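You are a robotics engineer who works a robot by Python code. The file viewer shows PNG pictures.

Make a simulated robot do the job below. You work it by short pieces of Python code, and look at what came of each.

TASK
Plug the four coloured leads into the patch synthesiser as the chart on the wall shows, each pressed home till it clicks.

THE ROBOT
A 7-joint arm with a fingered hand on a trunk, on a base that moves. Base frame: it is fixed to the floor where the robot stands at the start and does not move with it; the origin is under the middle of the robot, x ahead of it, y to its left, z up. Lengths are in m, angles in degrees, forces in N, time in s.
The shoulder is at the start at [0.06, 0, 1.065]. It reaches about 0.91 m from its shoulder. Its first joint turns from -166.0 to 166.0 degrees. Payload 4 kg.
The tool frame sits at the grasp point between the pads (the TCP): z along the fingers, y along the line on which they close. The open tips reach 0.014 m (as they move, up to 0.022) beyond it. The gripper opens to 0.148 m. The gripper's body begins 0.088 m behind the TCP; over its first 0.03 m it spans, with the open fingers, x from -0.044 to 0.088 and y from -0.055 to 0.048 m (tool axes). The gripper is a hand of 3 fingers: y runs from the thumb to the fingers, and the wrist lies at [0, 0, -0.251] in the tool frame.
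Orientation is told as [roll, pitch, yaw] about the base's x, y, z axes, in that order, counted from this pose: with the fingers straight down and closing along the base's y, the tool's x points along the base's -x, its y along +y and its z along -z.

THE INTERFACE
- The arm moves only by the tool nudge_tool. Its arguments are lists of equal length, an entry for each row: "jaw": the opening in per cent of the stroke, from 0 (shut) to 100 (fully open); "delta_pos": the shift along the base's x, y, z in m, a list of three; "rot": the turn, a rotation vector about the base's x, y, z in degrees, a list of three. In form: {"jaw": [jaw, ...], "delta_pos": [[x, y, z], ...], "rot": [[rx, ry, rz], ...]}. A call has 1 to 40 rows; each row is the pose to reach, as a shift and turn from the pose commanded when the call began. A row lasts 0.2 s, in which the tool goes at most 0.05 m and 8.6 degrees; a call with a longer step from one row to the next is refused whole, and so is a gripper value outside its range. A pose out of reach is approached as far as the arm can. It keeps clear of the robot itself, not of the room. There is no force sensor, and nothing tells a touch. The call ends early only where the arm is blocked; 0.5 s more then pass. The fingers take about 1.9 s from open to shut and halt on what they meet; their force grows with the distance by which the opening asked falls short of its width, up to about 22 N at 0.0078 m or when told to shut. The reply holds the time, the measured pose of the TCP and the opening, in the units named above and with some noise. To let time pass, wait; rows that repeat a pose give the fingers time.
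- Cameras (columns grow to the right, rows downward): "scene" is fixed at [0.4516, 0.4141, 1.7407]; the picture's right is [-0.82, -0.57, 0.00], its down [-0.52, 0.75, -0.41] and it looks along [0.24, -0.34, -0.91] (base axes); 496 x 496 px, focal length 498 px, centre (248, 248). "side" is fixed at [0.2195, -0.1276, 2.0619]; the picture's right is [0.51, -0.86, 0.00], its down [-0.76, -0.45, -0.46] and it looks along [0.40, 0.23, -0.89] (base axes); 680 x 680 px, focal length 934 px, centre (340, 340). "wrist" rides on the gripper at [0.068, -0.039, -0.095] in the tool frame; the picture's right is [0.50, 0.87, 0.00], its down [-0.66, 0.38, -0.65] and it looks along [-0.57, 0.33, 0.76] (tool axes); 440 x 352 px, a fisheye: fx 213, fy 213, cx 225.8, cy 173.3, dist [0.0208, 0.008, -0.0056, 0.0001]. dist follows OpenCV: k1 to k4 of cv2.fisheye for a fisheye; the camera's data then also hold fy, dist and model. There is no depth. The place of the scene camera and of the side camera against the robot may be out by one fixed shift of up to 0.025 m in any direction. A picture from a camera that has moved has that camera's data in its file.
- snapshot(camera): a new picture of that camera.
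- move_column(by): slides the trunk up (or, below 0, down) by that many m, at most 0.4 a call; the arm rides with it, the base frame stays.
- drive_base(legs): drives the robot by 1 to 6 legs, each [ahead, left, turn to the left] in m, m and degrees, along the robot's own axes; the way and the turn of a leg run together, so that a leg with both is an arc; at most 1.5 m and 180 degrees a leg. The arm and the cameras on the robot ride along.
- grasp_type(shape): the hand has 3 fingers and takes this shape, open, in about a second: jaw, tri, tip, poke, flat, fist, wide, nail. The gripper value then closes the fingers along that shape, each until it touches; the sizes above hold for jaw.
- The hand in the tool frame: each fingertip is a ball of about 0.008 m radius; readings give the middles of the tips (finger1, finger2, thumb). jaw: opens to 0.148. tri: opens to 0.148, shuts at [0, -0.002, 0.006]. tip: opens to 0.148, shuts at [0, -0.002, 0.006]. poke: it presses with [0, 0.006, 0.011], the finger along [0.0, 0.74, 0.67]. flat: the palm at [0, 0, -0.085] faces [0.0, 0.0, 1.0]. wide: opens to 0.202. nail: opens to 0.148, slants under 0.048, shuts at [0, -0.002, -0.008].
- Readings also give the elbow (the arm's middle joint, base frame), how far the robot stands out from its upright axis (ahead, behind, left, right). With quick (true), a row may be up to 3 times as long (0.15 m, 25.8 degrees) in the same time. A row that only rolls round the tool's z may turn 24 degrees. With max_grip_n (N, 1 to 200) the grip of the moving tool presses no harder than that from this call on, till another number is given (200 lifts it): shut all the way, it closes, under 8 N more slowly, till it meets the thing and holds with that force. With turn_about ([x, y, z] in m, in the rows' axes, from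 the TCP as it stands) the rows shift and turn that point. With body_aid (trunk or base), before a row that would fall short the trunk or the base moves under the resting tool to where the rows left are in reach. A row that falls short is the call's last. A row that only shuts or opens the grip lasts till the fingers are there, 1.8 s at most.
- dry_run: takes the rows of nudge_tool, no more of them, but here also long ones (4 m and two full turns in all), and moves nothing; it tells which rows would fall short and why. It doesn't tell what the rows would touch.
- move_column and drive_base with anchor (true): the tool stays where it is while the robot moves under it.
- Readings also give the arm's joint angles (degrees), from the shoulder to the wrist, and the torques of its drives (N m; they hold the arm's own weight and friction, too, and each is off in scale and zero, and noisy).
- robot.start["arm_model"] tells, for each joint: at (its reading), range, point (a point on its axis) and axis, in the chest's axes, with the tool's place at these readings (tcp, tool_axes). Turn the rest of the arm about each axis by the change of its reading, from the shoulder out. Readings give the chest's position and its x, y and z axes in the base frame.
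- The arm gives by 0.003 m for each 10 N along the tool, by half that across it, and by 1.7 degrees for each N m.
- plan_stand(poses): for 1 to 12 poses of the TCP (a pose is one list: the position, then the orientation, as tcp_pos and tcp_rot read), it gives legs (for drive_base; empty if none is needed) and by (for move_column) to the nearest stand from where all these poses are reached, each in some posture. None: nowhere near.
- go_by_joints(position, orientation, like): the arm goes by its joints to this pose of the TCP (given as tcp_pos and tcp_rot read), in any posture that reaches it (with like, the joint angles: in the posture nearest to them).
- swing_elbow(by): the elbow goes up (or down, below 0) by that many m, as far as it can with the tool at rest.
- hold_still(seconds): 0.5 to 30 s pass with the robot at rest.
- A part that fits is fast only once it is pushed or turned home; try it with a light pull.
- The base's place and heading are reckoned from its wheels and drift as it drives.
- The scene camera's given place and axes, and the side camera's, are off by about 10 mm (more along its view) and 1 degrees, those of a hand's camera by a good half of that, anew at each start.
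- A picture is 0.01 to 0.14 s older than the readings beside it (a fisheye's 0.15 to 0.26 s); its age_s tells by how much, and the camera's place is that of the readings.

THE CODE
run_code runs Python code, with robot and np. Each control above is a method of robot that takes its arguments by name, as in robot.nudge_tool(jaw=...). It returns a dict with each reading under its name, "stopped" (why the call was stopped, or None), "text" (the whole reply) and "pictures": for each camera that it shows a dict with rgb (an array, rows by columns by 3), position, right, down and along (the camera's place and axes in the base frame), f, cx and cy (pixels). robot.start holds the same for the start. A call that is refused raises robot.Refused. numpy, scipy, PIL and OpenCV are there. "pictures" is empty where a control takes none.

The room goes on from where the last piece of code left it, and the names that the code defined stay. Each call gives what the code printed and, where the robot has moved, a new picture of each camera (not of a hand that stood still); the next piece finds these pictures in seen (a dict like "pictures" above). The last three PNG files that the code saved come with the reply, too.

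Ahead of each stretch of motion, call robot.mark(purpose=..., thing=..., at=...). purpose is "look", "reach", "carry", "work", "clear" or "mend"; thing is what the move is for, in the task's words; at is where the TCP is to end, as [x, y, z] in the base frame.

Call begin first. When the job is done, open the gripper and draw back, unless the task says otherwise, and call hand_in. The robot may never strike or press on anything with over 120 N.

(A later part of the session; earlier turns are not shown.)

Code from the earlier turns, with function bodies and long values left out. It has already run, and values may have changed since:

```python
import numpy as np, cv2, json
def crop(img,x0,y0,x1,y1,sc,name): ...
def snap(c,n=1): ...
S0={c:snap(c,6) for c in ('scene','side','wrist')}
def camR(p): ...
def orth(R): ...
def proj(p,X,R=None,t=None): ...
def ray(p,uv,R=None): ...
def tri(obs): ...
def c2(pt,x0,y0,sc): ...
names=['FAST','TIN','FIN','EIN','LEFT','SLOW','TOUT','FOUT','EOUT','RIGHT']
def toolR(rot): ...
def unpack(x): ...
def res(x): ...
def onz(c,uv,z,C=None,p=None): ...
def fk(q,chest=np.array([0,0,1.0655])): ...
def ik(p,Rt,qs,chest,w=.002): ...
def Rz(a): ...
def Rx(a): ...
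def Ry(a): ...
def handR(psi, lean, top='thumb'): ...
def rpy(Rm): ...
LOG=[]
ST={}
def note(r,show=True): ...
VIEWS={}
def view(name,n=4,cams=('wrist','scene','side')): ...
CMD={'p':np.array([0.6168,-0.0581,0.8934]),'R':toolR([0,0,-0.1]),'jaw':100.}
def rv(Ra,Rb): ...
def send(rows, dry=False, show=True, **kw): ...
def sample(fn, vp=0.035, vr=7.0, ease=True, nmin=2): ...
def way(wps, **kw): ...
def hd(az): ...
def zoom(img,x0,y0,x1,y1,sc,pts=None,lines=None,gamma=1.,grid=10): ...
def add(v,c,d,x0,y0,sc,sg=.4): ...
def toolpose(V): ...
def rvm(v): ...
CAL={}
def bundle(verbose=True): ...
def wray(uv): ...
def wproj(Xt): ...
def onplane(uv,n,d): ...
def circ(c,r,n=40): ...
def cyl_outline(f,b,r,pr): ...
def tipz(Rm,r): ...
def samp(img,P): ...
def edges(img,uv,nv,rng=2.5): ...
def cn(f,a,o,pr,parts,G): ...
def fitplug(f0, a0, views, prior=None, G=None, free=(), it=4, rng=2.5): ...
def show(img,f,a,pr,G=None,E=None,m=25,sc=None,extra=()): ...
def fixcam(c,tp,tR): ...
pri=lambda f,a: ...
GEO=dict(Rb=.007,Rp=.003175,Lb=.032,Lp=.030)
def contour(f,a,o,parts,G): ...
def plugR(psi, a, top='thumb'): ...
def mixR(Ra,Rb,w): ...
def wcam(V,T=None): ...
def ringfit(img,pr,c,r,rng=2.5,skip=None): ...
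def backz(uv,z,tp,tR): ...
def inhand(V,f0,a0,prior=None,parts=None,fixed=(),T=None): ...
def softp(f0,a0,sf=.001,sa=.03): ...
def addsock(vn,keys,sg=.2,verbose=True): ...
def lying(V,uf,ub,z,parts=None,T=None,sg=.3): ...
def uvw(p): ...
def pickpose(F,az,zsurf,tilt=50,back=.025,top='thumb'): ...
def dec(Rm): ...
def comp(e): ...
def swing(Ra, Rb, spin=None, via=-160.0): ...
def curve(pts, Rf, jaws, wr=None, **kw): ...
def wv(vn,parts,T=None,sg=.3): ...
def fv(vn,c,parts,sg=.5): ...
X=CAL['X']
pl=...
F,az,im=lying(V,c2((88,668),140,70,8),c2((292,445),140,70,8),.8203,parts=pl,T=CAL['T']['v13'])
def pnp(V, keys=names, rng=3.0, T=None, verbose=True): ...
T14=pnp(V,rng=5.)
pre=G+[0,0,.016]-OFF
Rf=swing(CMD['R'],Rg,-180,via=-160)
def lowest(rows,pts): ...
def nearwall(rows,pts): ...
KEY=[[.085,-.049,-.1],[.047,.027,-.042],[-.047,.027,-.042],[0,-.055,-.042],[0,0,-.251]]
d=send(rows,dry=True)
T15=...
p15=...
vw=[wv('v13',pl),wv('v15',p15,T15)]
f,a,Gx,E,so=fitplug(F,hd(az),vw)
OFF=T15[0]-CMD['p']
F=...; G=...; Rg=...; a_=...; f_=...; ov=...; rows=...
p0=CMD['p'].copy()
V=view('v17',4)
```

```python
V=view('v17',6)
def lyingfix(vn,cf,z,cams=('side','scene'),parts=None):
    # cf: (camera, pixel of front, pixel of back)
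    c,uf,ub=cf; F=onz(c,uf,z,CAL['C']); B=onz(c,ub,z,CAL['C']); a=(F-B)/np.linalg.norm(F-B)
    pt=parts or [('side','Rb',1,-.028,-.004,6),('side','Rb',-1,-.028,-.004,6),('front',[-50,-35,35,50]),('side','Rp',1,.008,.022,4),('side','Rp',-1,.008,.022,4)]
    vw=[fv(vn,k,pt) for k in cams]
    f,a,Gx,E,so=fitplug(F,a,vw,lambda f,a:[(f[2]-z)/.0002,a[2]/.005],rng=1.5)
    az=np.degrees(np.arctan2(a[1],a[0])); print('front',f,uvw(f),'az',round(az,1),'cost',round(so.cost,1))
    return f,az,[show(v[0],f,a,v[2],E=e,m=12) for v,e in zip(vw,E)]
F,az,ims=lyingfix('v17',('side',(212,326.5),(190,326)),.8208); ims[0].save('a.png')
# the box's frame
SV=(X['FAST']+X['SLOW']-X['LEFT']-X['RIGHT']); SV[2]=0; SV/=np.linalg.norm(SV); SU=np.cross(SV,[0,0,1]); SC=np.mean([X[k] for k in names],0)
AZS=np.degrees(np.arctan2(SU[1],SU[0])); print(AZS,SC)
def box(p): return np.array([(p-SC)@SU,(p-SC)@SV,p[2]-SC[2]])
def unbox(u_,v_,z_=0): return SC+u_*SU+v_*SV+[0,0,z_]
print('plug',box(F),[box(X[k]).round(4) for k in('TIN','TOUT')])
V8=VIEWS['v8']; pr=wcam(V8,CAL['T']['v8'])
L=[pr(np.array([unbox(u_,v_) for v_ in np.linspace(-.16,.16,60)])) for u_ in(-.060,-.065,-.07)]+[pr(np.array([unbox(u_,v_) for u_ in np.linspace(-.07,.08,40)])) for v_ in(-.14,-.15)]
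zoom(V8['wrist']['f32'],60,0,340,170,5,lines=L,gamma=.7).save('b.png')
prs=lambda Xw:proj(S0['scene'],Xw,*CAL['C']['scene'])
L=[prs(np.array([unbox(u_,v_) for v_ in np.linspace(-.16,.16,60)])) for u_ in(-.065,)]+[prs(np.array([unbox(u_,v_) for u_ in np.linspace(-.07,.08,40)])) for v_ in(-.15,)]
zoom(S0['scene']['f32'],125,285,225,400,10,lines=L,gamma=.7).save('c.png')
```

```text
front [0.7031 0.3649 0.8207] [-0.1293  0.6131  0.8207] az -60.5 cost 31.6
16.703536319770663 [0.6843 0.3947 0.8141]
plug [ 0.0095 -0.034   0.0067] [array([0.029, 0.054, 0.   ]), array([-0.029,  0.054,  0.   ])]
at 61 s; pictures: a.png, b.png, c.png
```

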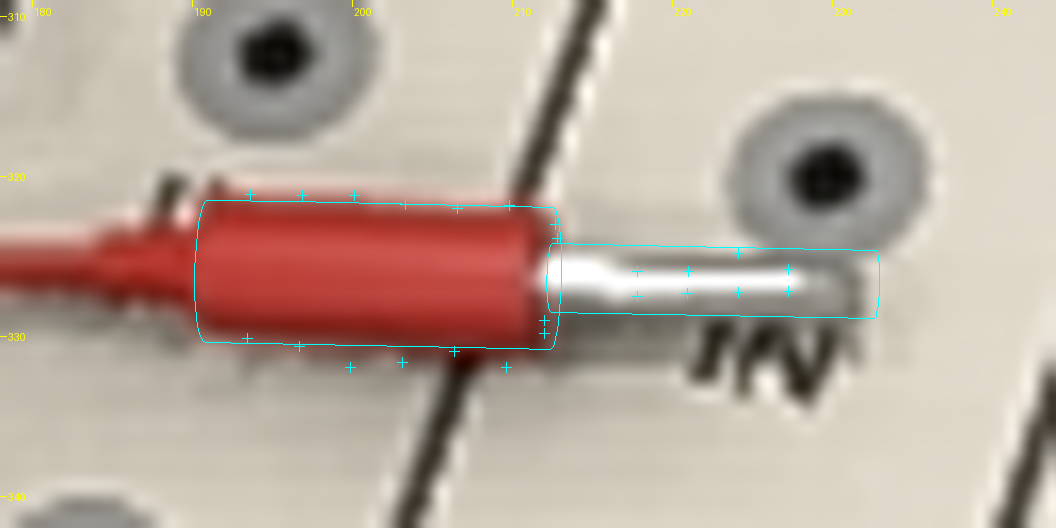

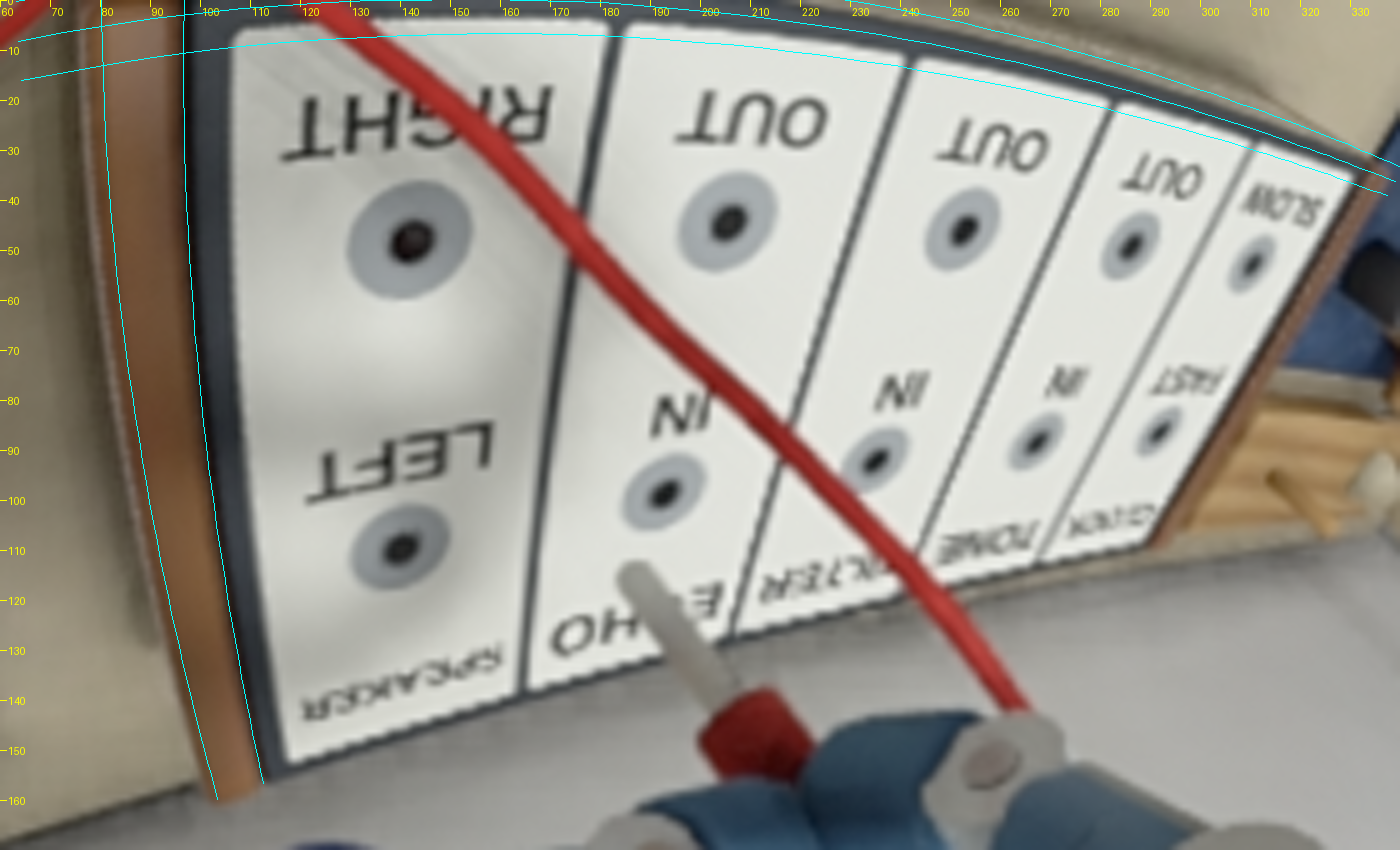

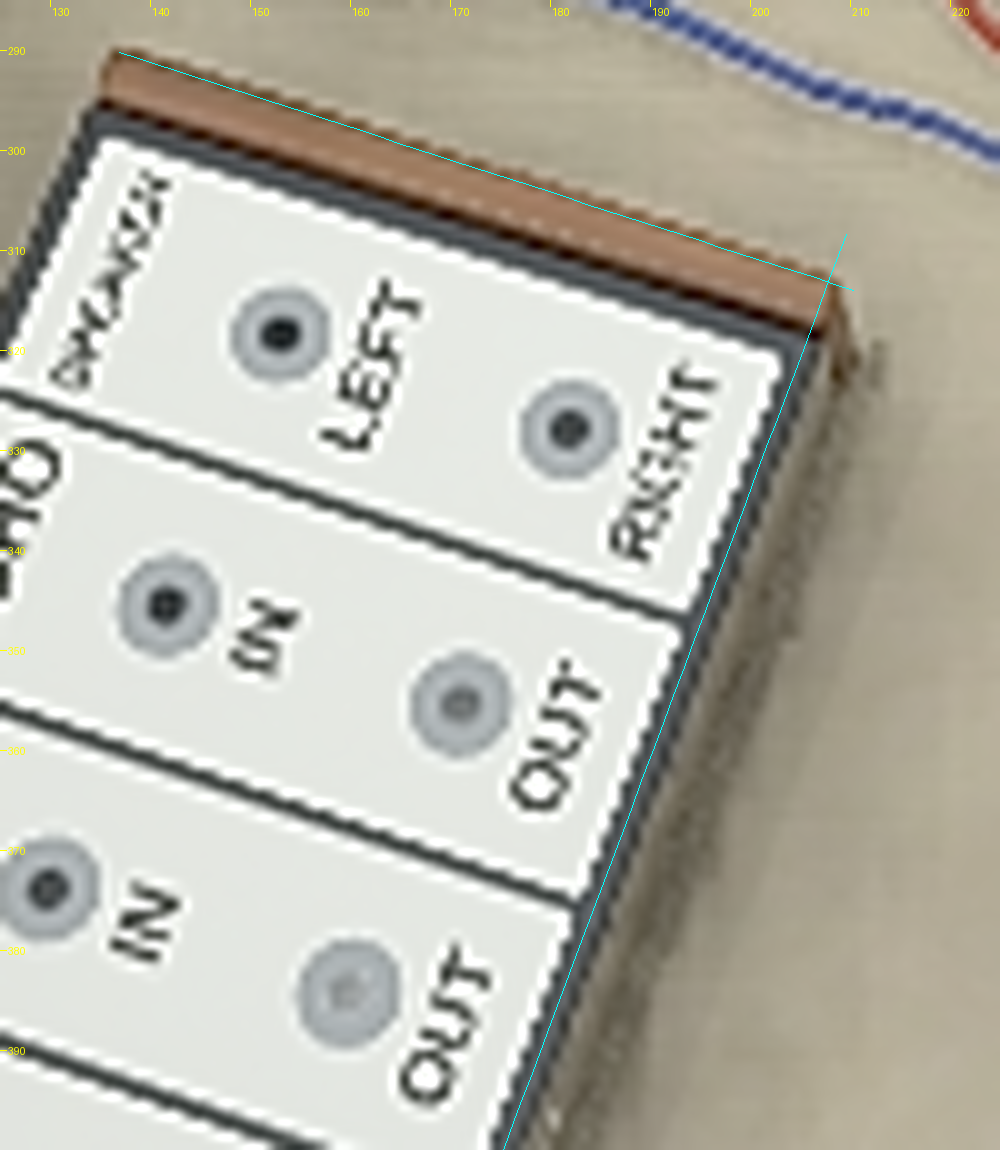

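```python
T17=pnp(V); OFF=T17[0]-CMD['p']; print(OFF)
G,Rg=pickpose(F,az,.8140,55,back=.022); print(G)
robot.mark(purpose='mend',thing='red lead',at=list(G))
pre=G+[0,0,.016]-OFF
Rf=swing(CMD['R'],Rg,220,via=-200)
rows=curve([CMD['p']*.7+pre*.3+[0,0,.028],CMD['p']*.2+pre*.8+[0,0,.028],pre],Rf,[20,20,20],[.25,.75,1],vp=.02,vr=8.3)
print(len(rows),lowest(rows,KEY),nearwall(rows,KEY)); d=send(rows,dry=True)
```

```text
pnp ['FAST', 'LEFT', 'TOUT'] shift mm [ 0.1 -2.3 -0.1] deg [-0.   -0.01 -0.01] cost 0.2
[ 0.0004 -0.0023 -0.0021]
[0.6923 0.384  0.8357]
30 [np.float64(0.859), np.float64(0.856), np.float64(0.856), np.float64(0.855), np.float64(0.998)] [np.float64(-0.074), np.float64(-0.087), np.float64(-0.091), np.float64(-0.104), np.float64(-0.193)]
would fall short: row 24, 25, 26, 27, 28, 29, 30 (row 24: joint 3, 7 at its end (1 is at the shoulder); short by 0.001 m and 92.0 degrees; another posture of the arm reaches the last pose; with body_aid the robot looks for a place from which the rows are in reach)
fingertips at the last pose, as now bent (base frame): [[0.688, 0.383, 0.85], [0.699, 0.39, 0.848], [0.696, 0.378, 0.859]]
at 61 s; pictures: scene, wrist, side
```

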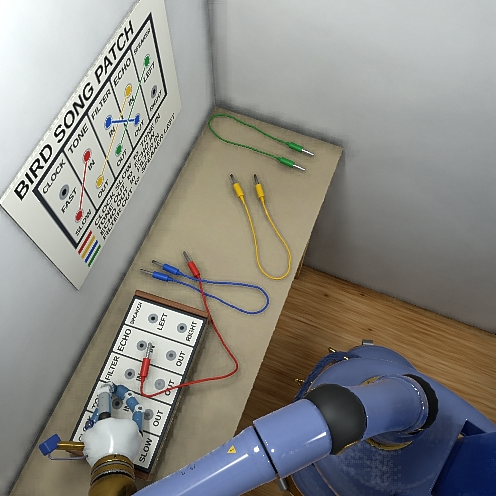

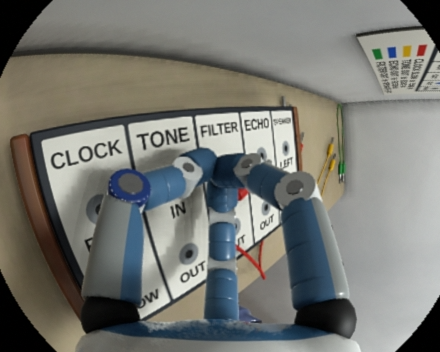

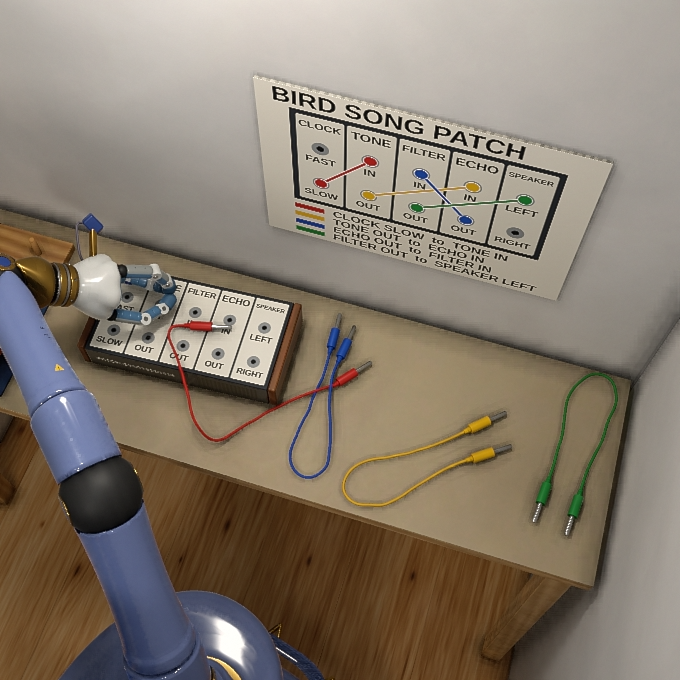

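```python
def simq(rows,q=None,chest=None,every=3):
    q=np.array(ST['r']['joint angles'] if q is None else q,float); chest=np.array(ST['r']['chest position'] if chest is None else chest); worst=0
    for i,(p,Rm,_) in enumerate(rows):
        q,e=ik(p,Rm,q,chest); worst=max(worst,e)
        if every and(i%every==0 or i==len(rows)-1): print(i+1,q.round(0),round(e,2))
    return q,worst
simq(rows)
print(dec(CMD['R']),dec(Rg))
```

```text
1 [-47.  32.  18.  62. -63.  98. 155.] 0.0
4 [-46.  32.  19.  59. -64. 101. 131.] 0.0
7 [-45.  33.  21.  56. -66. 104. 105.] 0.0
10 [-44.  33.  22.  55. -66. 107.  80.] 0.0
13 [-43.  34.  24.  54. -67. 109.  56.] 0.0
16 [-42.  35.  25.  54. -68. 111.  31.] 0.0
19 [-41.  35.  26.  53. -69. 113.   6.] 0.0
22 [-40.  36.  28.  52. -70. 115. -18.] 0.0
25 [-41.  36.  25.  52. -68. 115. -42.] 0.0
28 [-40.  36.  25.  55. -66. 115. -64.] 0.0
30 [-40.  36.  25.  55. -66. 115. -72.] 0.0
[141.2298  55.      30.    ] [119.5413  55.     -90.    ]
at 61 s; pictures: none, as the robot has not moved
```

```python
ch=np.array(ST['r']['chest position'])+[0,0,.1]
q,w=simq([(CMD['p'],CMD['R'],0)]+rows,chest=ch,every=6)
if w<.1 and abs(q[5])<112:
    r=note(robot.move_column(by=.1,anchor=True)); print(np.array(r['tcp_pos'])-CMD['p'],rv(toolR(r['tcp_rot']),CMD['R']))
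    d=send(rows,dry=True)
    if 'every row is in reach' in d['text']:
        send(rows,max_grip_n=8); V=view('v18',4); T18=pnp(V); tp,tR=T18; ov(V,(F-tp)@tR,hd(az)@tR).save('a.png')
```

```text
1 [-48.  33.  14.  77. -61.  88. 172.] 0.0
7 [-45.  33.  18.  74. -62.  93. 128.] 0.0
13 [-42.  34.  22.  73. -63.  98.  79.] 0.0
19 [-39.  35.  26.  71. -64. 102.  30.] 0.0
25 [-35.  37.  30.  70. -65. 107. -18.] 0.0
31 [-33.  39.  34.  72. -66. 109. -56.] 0.0
t 63.2 tcp [0.7047, 0.4469, 0.8517] [35.6, 45.2, -173.6] w 0.0056 stopped None
 tips [[0.0081, 0.0052, 0.0069], [-0.0084, 0.0051, 0.0059], [0.0009, -0.0109, 0.0062]] 
 q [-45.7, 33.4, 17.7, 77.1, -63.3, 89.0, 172.6] tau [0.49, -15.71, 0.45, -6.21, -0.79, 0.3, 0.03] 
 base [0.1961, 0.132, -0.2] chest [0.1952, 0.1335, 0.8053]
[ 0.     -0.0006 -0.0018] [-0.0478 -0.0188 -0.0676]
would fall short: row 24, 25, 26, 27, 28, 29, 30 (row 24: joint 3, 7 at its end (1 is at the shoulder); short by 0.001 m and 92.0 degrees; another posture of the arm reaches the last pose; with body_aid the robot looks for a place from which the rows are in reach)
fingertips at the last pose, as now bent (base frame): [[0.685, 0.38, 0.845], [0.7, 0.389, 0.845], [0.697, 0.377, 0.858]]
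at 63 s; pictures: scene, wrist, side
```

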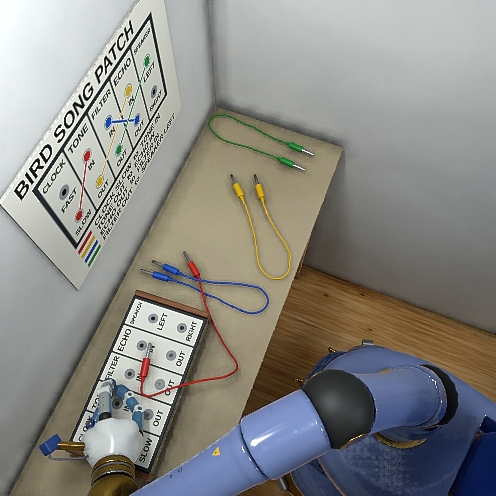

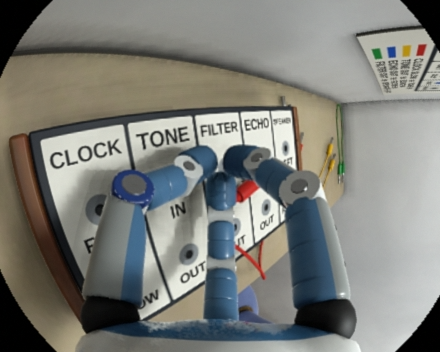

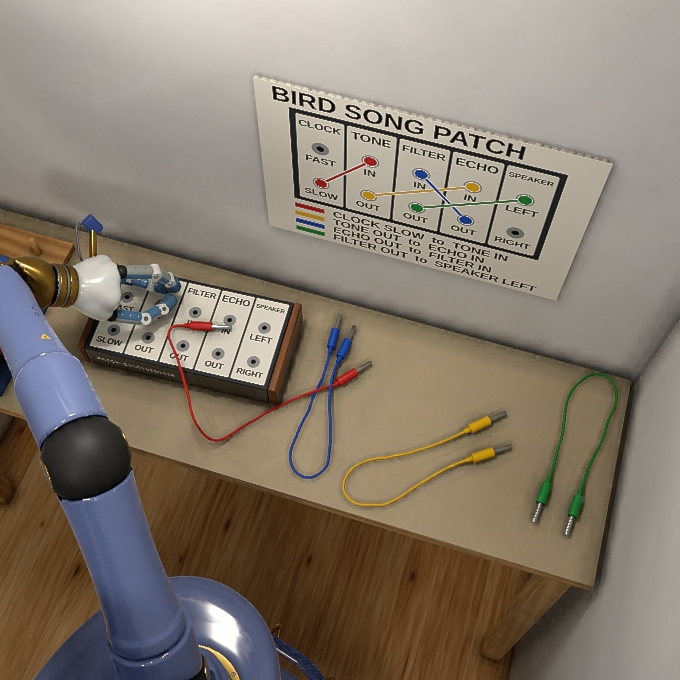

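```python
def unwrap(rows):
    out=[];prev=np.zeros(3)
    for _,Rm,_ in rows:
        v=rv(Rm,CMD['R']); n=np.linalg.norm(v)
        if n>1e-6:
            alt=v*(n-360)/n
            if np.linalg.norm(alt-prev)<np.linalg.norm(v-prev): v=alt
        out.append([float(x) for x in v]); prev=v
    return out
def send(rows,dry=False,show=True,**kw):
    a=dict(jaw=[float(np.clip(j,0,100)) for _,_,j in rows],delta_pos=[[float(v) for v in p-CMD['p']] for p,_,_ in rows],rot=unwrap(rows))
    if dry:
        d=robot.dry_run(**a); print(d['text'].split('\n')[0]); return d
    r=robot.nudge_tool(**a,**kw)
    CMD.update(p=np.array(rows[-1][0],float),R=rows[-1][1],jaw=rows[-1][2])
    note(r,False)
    e=np.array(r['tcp_pos'])-CMD['p']; er=rv(toolR(r['tcp_rot']),CMD['R'])
    LOG[-1]['cmd']=dict(CMD)
    if show: print('t',r['time_s'],'err mm',(e*1000).round(1),'deg',er.round(1),'w',r['width'],'tips',(np.array(r['fingertips'])*1000).round(1).tolist(),'\n  q',r['joint angles'],'tau',r['joint torques'])
    if r['stopped']: print(r['text'])
    return r
def ok(rows): return 'every row is in reach' in send(rows,dry=True)['text']
rows=curve([CMD['p']*.7+pre*.3+[0,0,.028],CMD['p']*.2+pre*.8+[0,0,.028],pre],Rf,[20,20,20],[.25,.75,1],vp=.02,vr=8.)
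if ok(rows):
    send(rows,max_grip_n=8); V=view('v18',4); T18=pnp(V); tp,tR=T18; ov(V,(F-tp)@tR,hd(az)@tR).save('a.png')
```

```text
every row is in reach
t 69.9 err mm [ 0.9 -0.5 -1.9] deg [-0.   0.2 -0. ] w 0.0292 tips [[20.1, 10.9, 6.0], [-20.3, 11.4, 6.2], [-0.3, -22.6, 5.8]] 
  q [-36.0, 38.1, 27.5, 71.5, -62.5, 106.1, -56.9] tau [-0.21, -16.28, 1.36, -5.72, -0.81, 0.59, 0.04]
pnp ['TIN', 'EIN', 'LEFT', 'SLOW', 'EOUT', 'RIGHT'] shift mm [ 1.1 -2.3 -0.9] deg [-0.13 -0.02 -0.11] cost 1.9
at 70 s; pictures: scene, wrist, side, a.png
```

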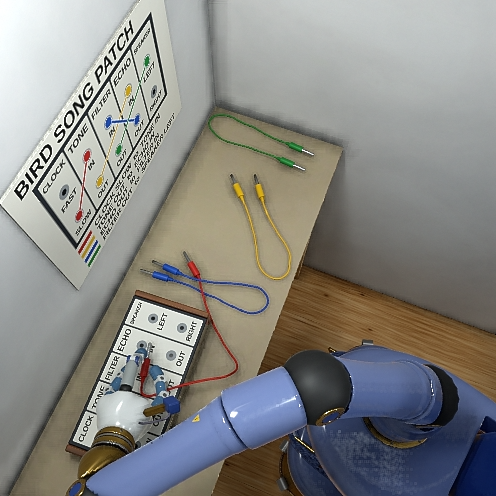

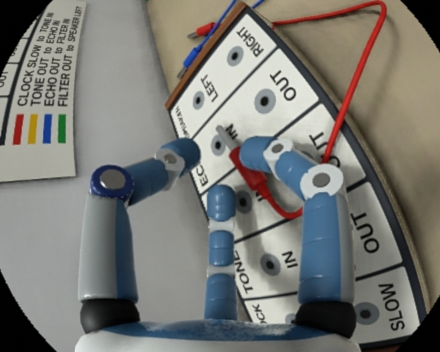

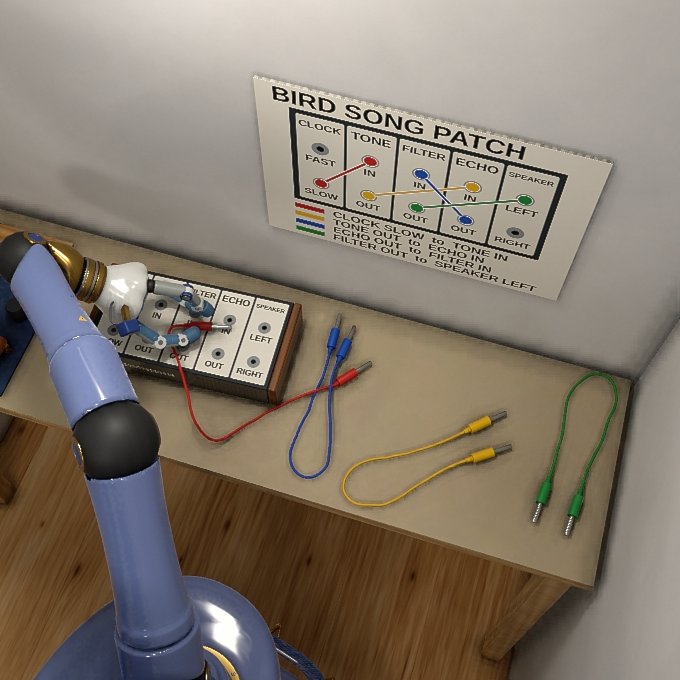

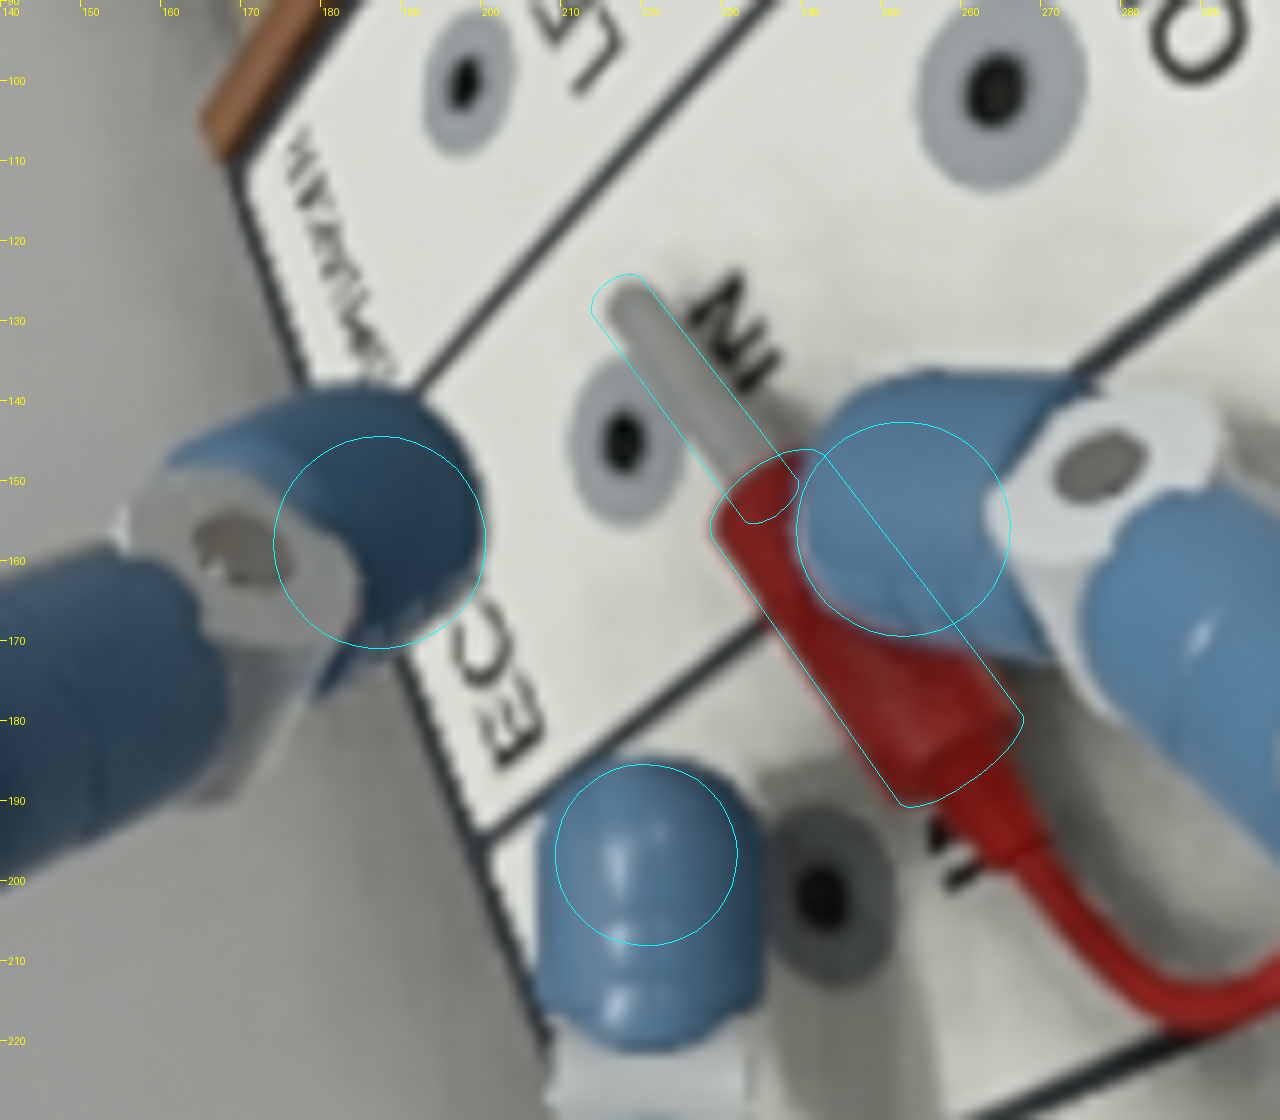

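```python
OFF=T18[0]-CMD['p']; c0=G-OFF; print(OFF)
rows=way([(c0+[0,0,-.002],Rg,20)],vp=.007)+[(c0+[0,0,-.004],Rg,16),(c0+[0,0,-.0055],Rg,12),(c0+[0,0,-.006],Rg,8),(c0+[0,0,-.006],Rg,8)]
send(rows,max_grip_n=8)
PAIR={'thumb':(0,1),'f1':(1,2)}
def pinchC(top='thumb'):
    t=np.array(ST['r']['fingertips']); i,j=PAIR[top]; return (t[i]+t[j])/2,np.linalg.norm(t[i]-t[j])/2
def ridgeR(az,tilt,roll,top='thumb'): return rvm(hd(az)*np.radians(roll))@handR(az,-tilt,top)
CT=np.array([0,.0068,.005])
Rr=ridgeR(AZS-90,55,32)
robot.mark(purpose='mend',thing='red lead',at=list(unbox(-.064,-.02,.0026)-Rr@CT))
above=unbox(-.069,-.02,.014)-Rr@CT-OFF
Rf=lambda w:mixR(Rg,Rr,w)
rows=curve([CMD['p']+[0,0,.016],CMD['p']*.35+above*.65+[0,0,.012],above],Rf,[8,8,8],[0,.6,1],vp=.012,vr=5)
print(len(rows))
if ok(rows):
    send(rows); V=view('v19',4); T19=pnp(V); tp,tR=T19
    C_,hs=pinchC(); print(C_,hs,'pinch in box',box(tp+tR@C_),[box(tp+tR@np.array(t)) for t in V['r']['fingertips']])
    a_=hd(az)@Rg; f_=C_+.024*a_+.0028*(np.array([0,0,-1.])@Rg)
    ov(V,f_,a_).save('a.png'); zoom(V['side']['f32'],140,300,240,400,10).save('b.png'); zoom(V['scene']['f32'],140,340,220,420,12).save('c.png')
```

```text
[ 0.0006 -0.002  -0.0018]
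t 76.7 err mm [ 0.1 -0.6  0.3] deg [ 0.   0.1 -0. ] w 0.0213 tips [[12.7, 3.9, 3.2], [-12.6, 4.3, 3.0], [0.8, -10.8, 1.8]] 
  q [-35.9, 39.0, 27.2, 74.1, -62.1, 104.1, -54.0] tau [0.09, -16.77, 1.73, -5.53, -0.74, 0.55, 0.02]
11
every row is in reach
t 79.3 err mm [ 0.8  1.2 -1. ] deg [-0.1 -0.   0.1] w 0.0213 tips [[12.7, 3.9, 3.2], [-12.6, 4.3, 3.0], [0.8, -10.8, 1.8]] 
  q [-40.4, 25.4, 25.3, 98.8, -60.4, 98.7, -9.2] tau [0.47, -13.84, 0.99, -5.01, -0.63, 0.61, 0.05]
too few sockets []
[0.     0.0041 0.0031] 0.01265197613023357 pinch in box [-0.0699 -0.0185  0.0178] [array([-0.0807, -0.0187,  0.0112]), array([-0.0591, -0.0183,  0.0244]), array([-0.0774, -0.026 ,  0.0284])]
at 80 s; pictures: scene, wrist, side, a.png, b.png, c.png
```

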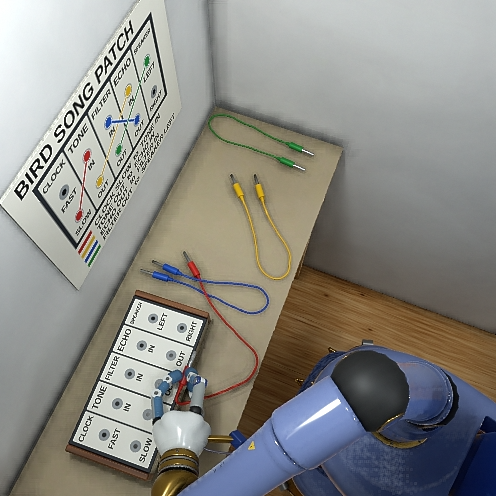

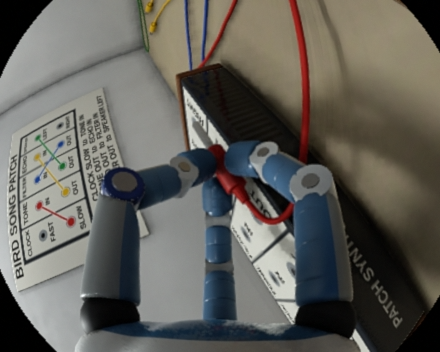

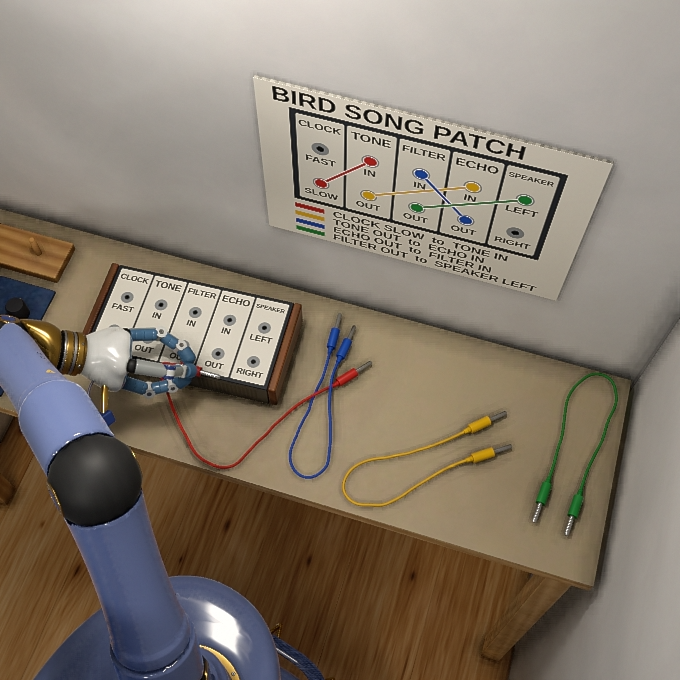

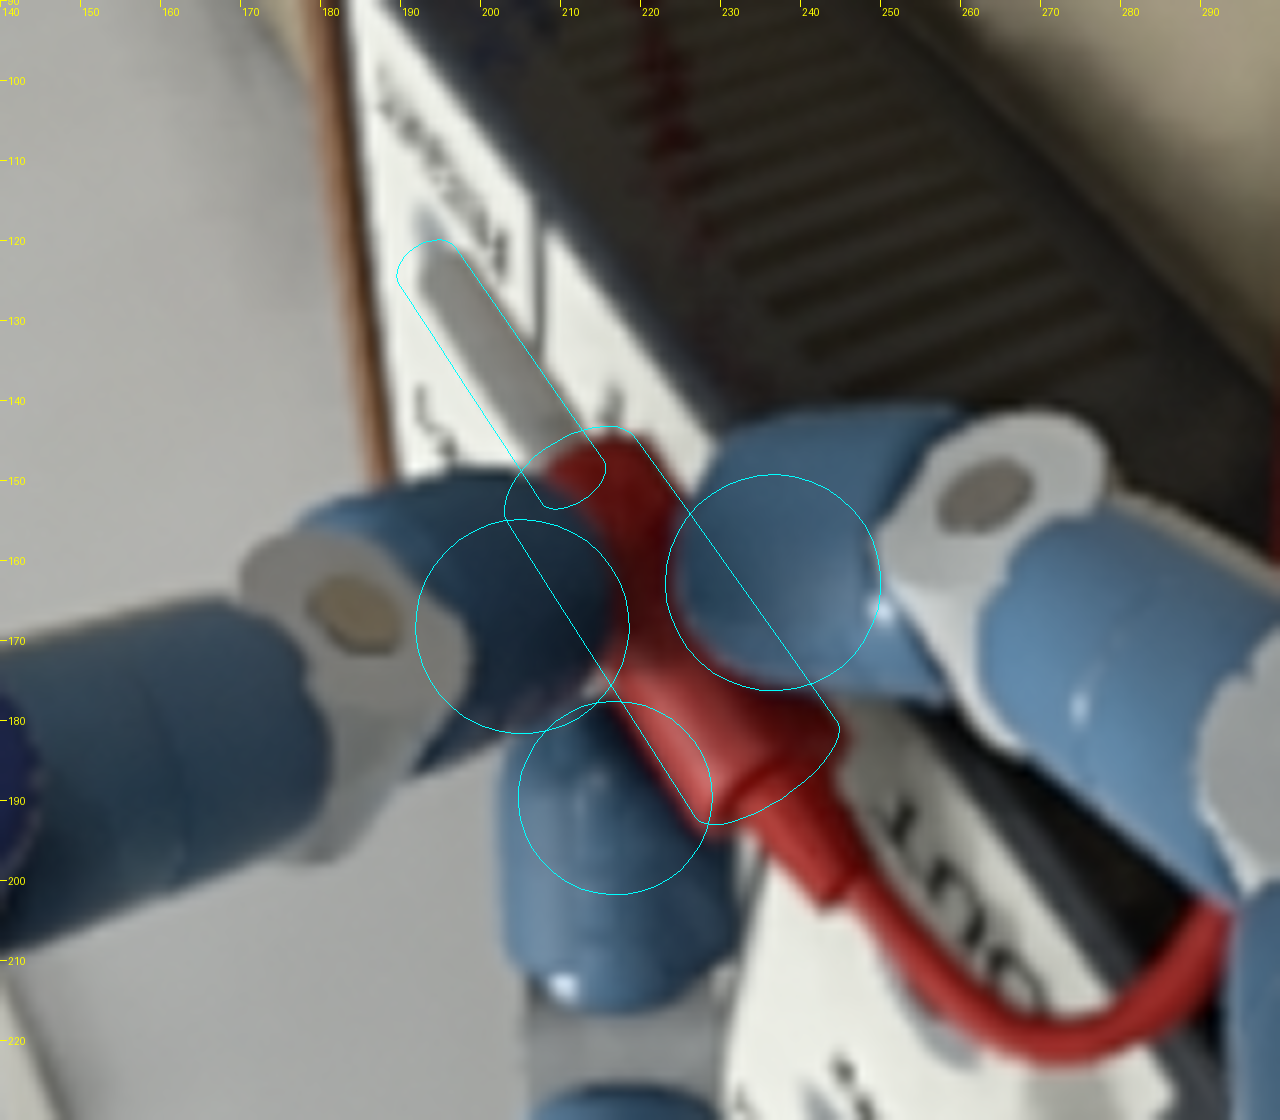

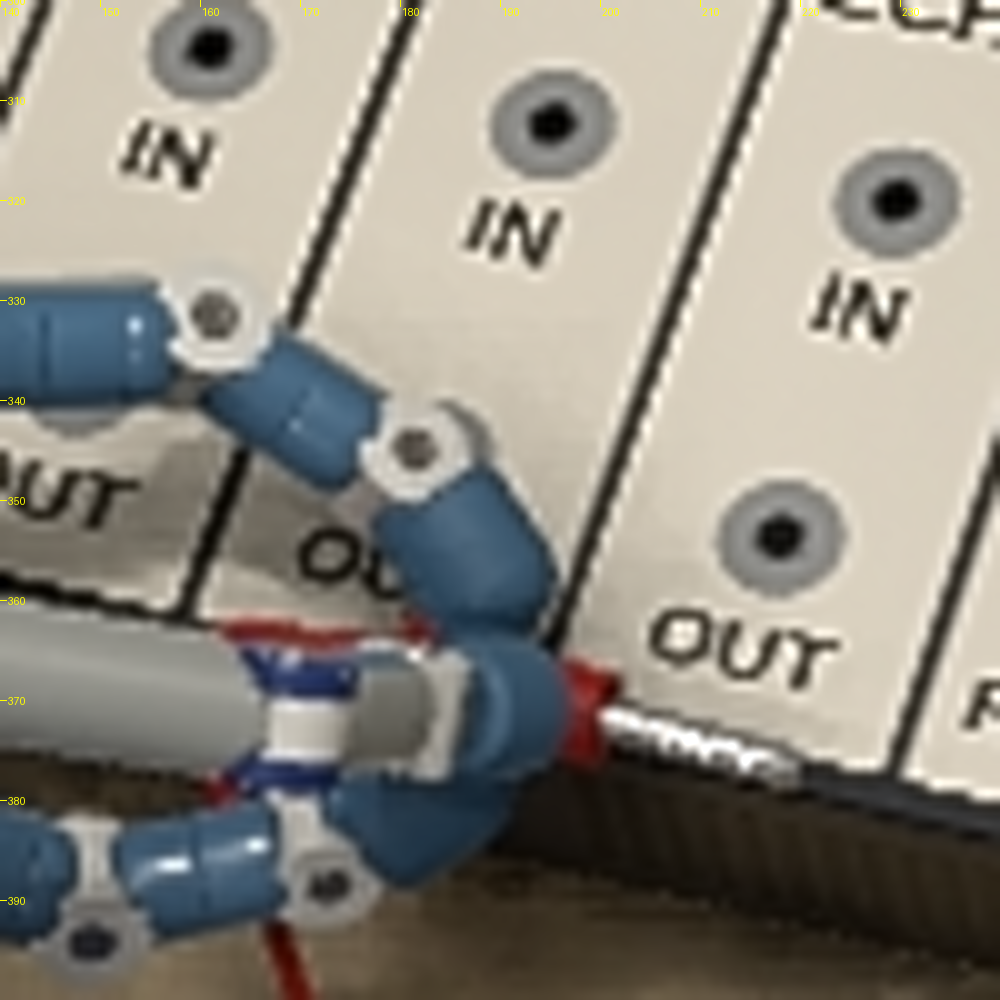

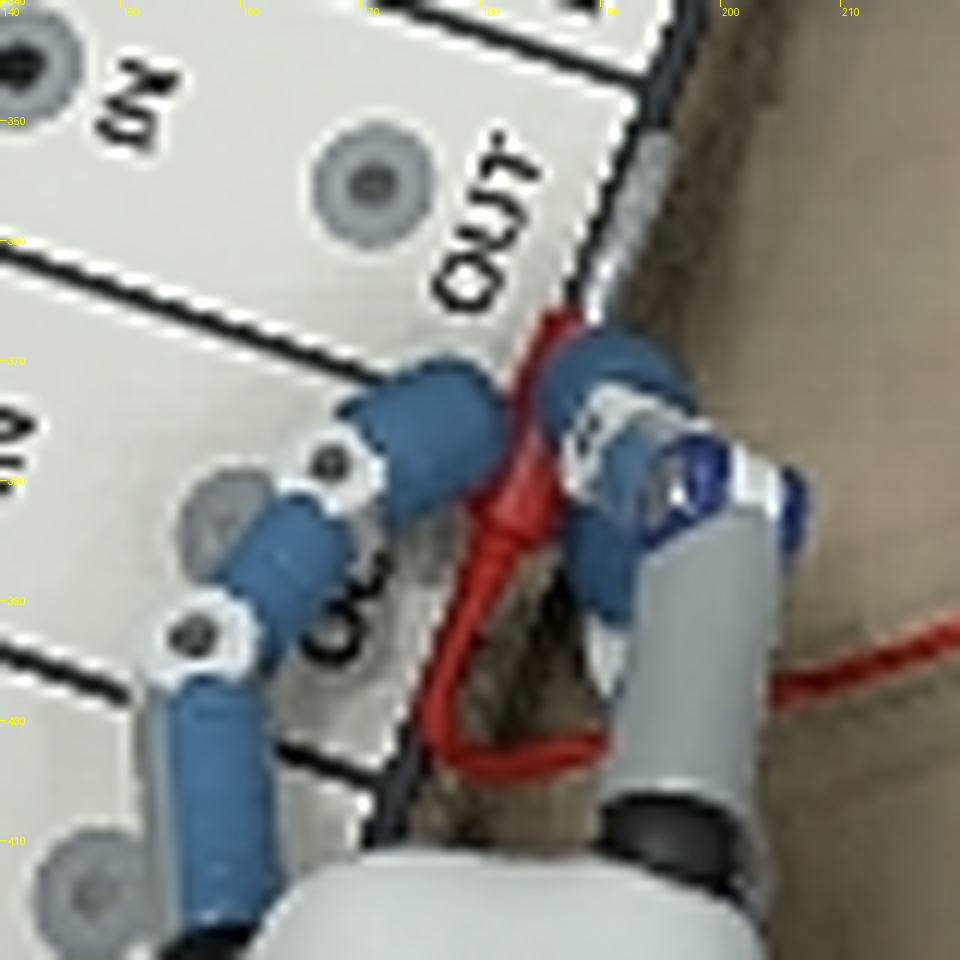

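```python
SH=np.array([.001,-.0022,-.0005])
Tm=(T19[0]+SH,T19[1]); pr=wcam(V,Tm)
L=[pr(np.array([unbox(-.067,v_,z_) for v_ in np.linspace(-.14,.14,60)])) for z_ in(0,-.0545)]
zoom(V['wrist']['f32'],160,50,400,330,4,lines=L,gamma=.55).save('c.png')
p0=CMD['p'].copy(); dv=lambda du,dz:p0+du*SU+[0,0,dz]
send([(dv(.001,-.003),Rr,8),(dv(.002,-.0065),Rr,8),(dv(.0025,-.0088),Rr,8)])
send([(dv(.0033,-.0105),Rr,8),(dv(.004,-.012),Rr,8),(dv(.0048,-.0135),Rr,8),(dv(.0055,-.015),Rr,8),(dv(.006,-.016),Rr,8)],max_grip_n=4)
V=view('v20',4); tp,tR=toolpose(V); tp=tp+SH
C_,hs=pinchC(); print(C_,hs,'pinch in box',box(tp+tR@C_),[box(tp+tR@np.array(t)) for t in V['r']['fingertips']])
ov(V,f_,a_).save('a.png'); zoom(V['scene']['f32'],140,340,220,420,12).save('b.png')
```

```text
t 82.7 err mm [-0.1  0.4  0.5] deg [-0.1  0.1  0. ] w 0.0213 tips [[12.7, 3.9, 3.2], [-12.6, 4.3, 3.0], [0.8, -10.8, 1.8]] 
  q [-40.4, 26.3, 25.1, 99.0, -60.6, 98.2, -8.4] tau [0.76, -12.79, 0.81, -5.32, -0.65, 0.53, -0.03]
t 83.9 err mm [-2.4  1.4  1. ] deg [-0.4 -0.  -0.1] w 0.0196 tips [[12.4, 4.8, 3.8], [-14.0, 4.6, 5.8], [-0.1, -16.1, 5.1]] 
  q [-40.6, 27.2, 24.9, 98.8, -60.9, 98.0, -7.8] tau [1.0, -9.78, 0.51, -3.64, 0.15, -0.72, 0.05]
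[-0.0008  0.0047  0.0048] 0.013238202294873725 pinch in box [-0.0649 -0.0216  0.0013] [array([-0.0764, -0.0208, -0.0053]), array([-0.0534, -0.0225,  0.0079]), array([-0.0744, -0.0337,  0.0153])]
at 84 s; pictures: scene, wrist, side, c.png, a.png, b.png
```

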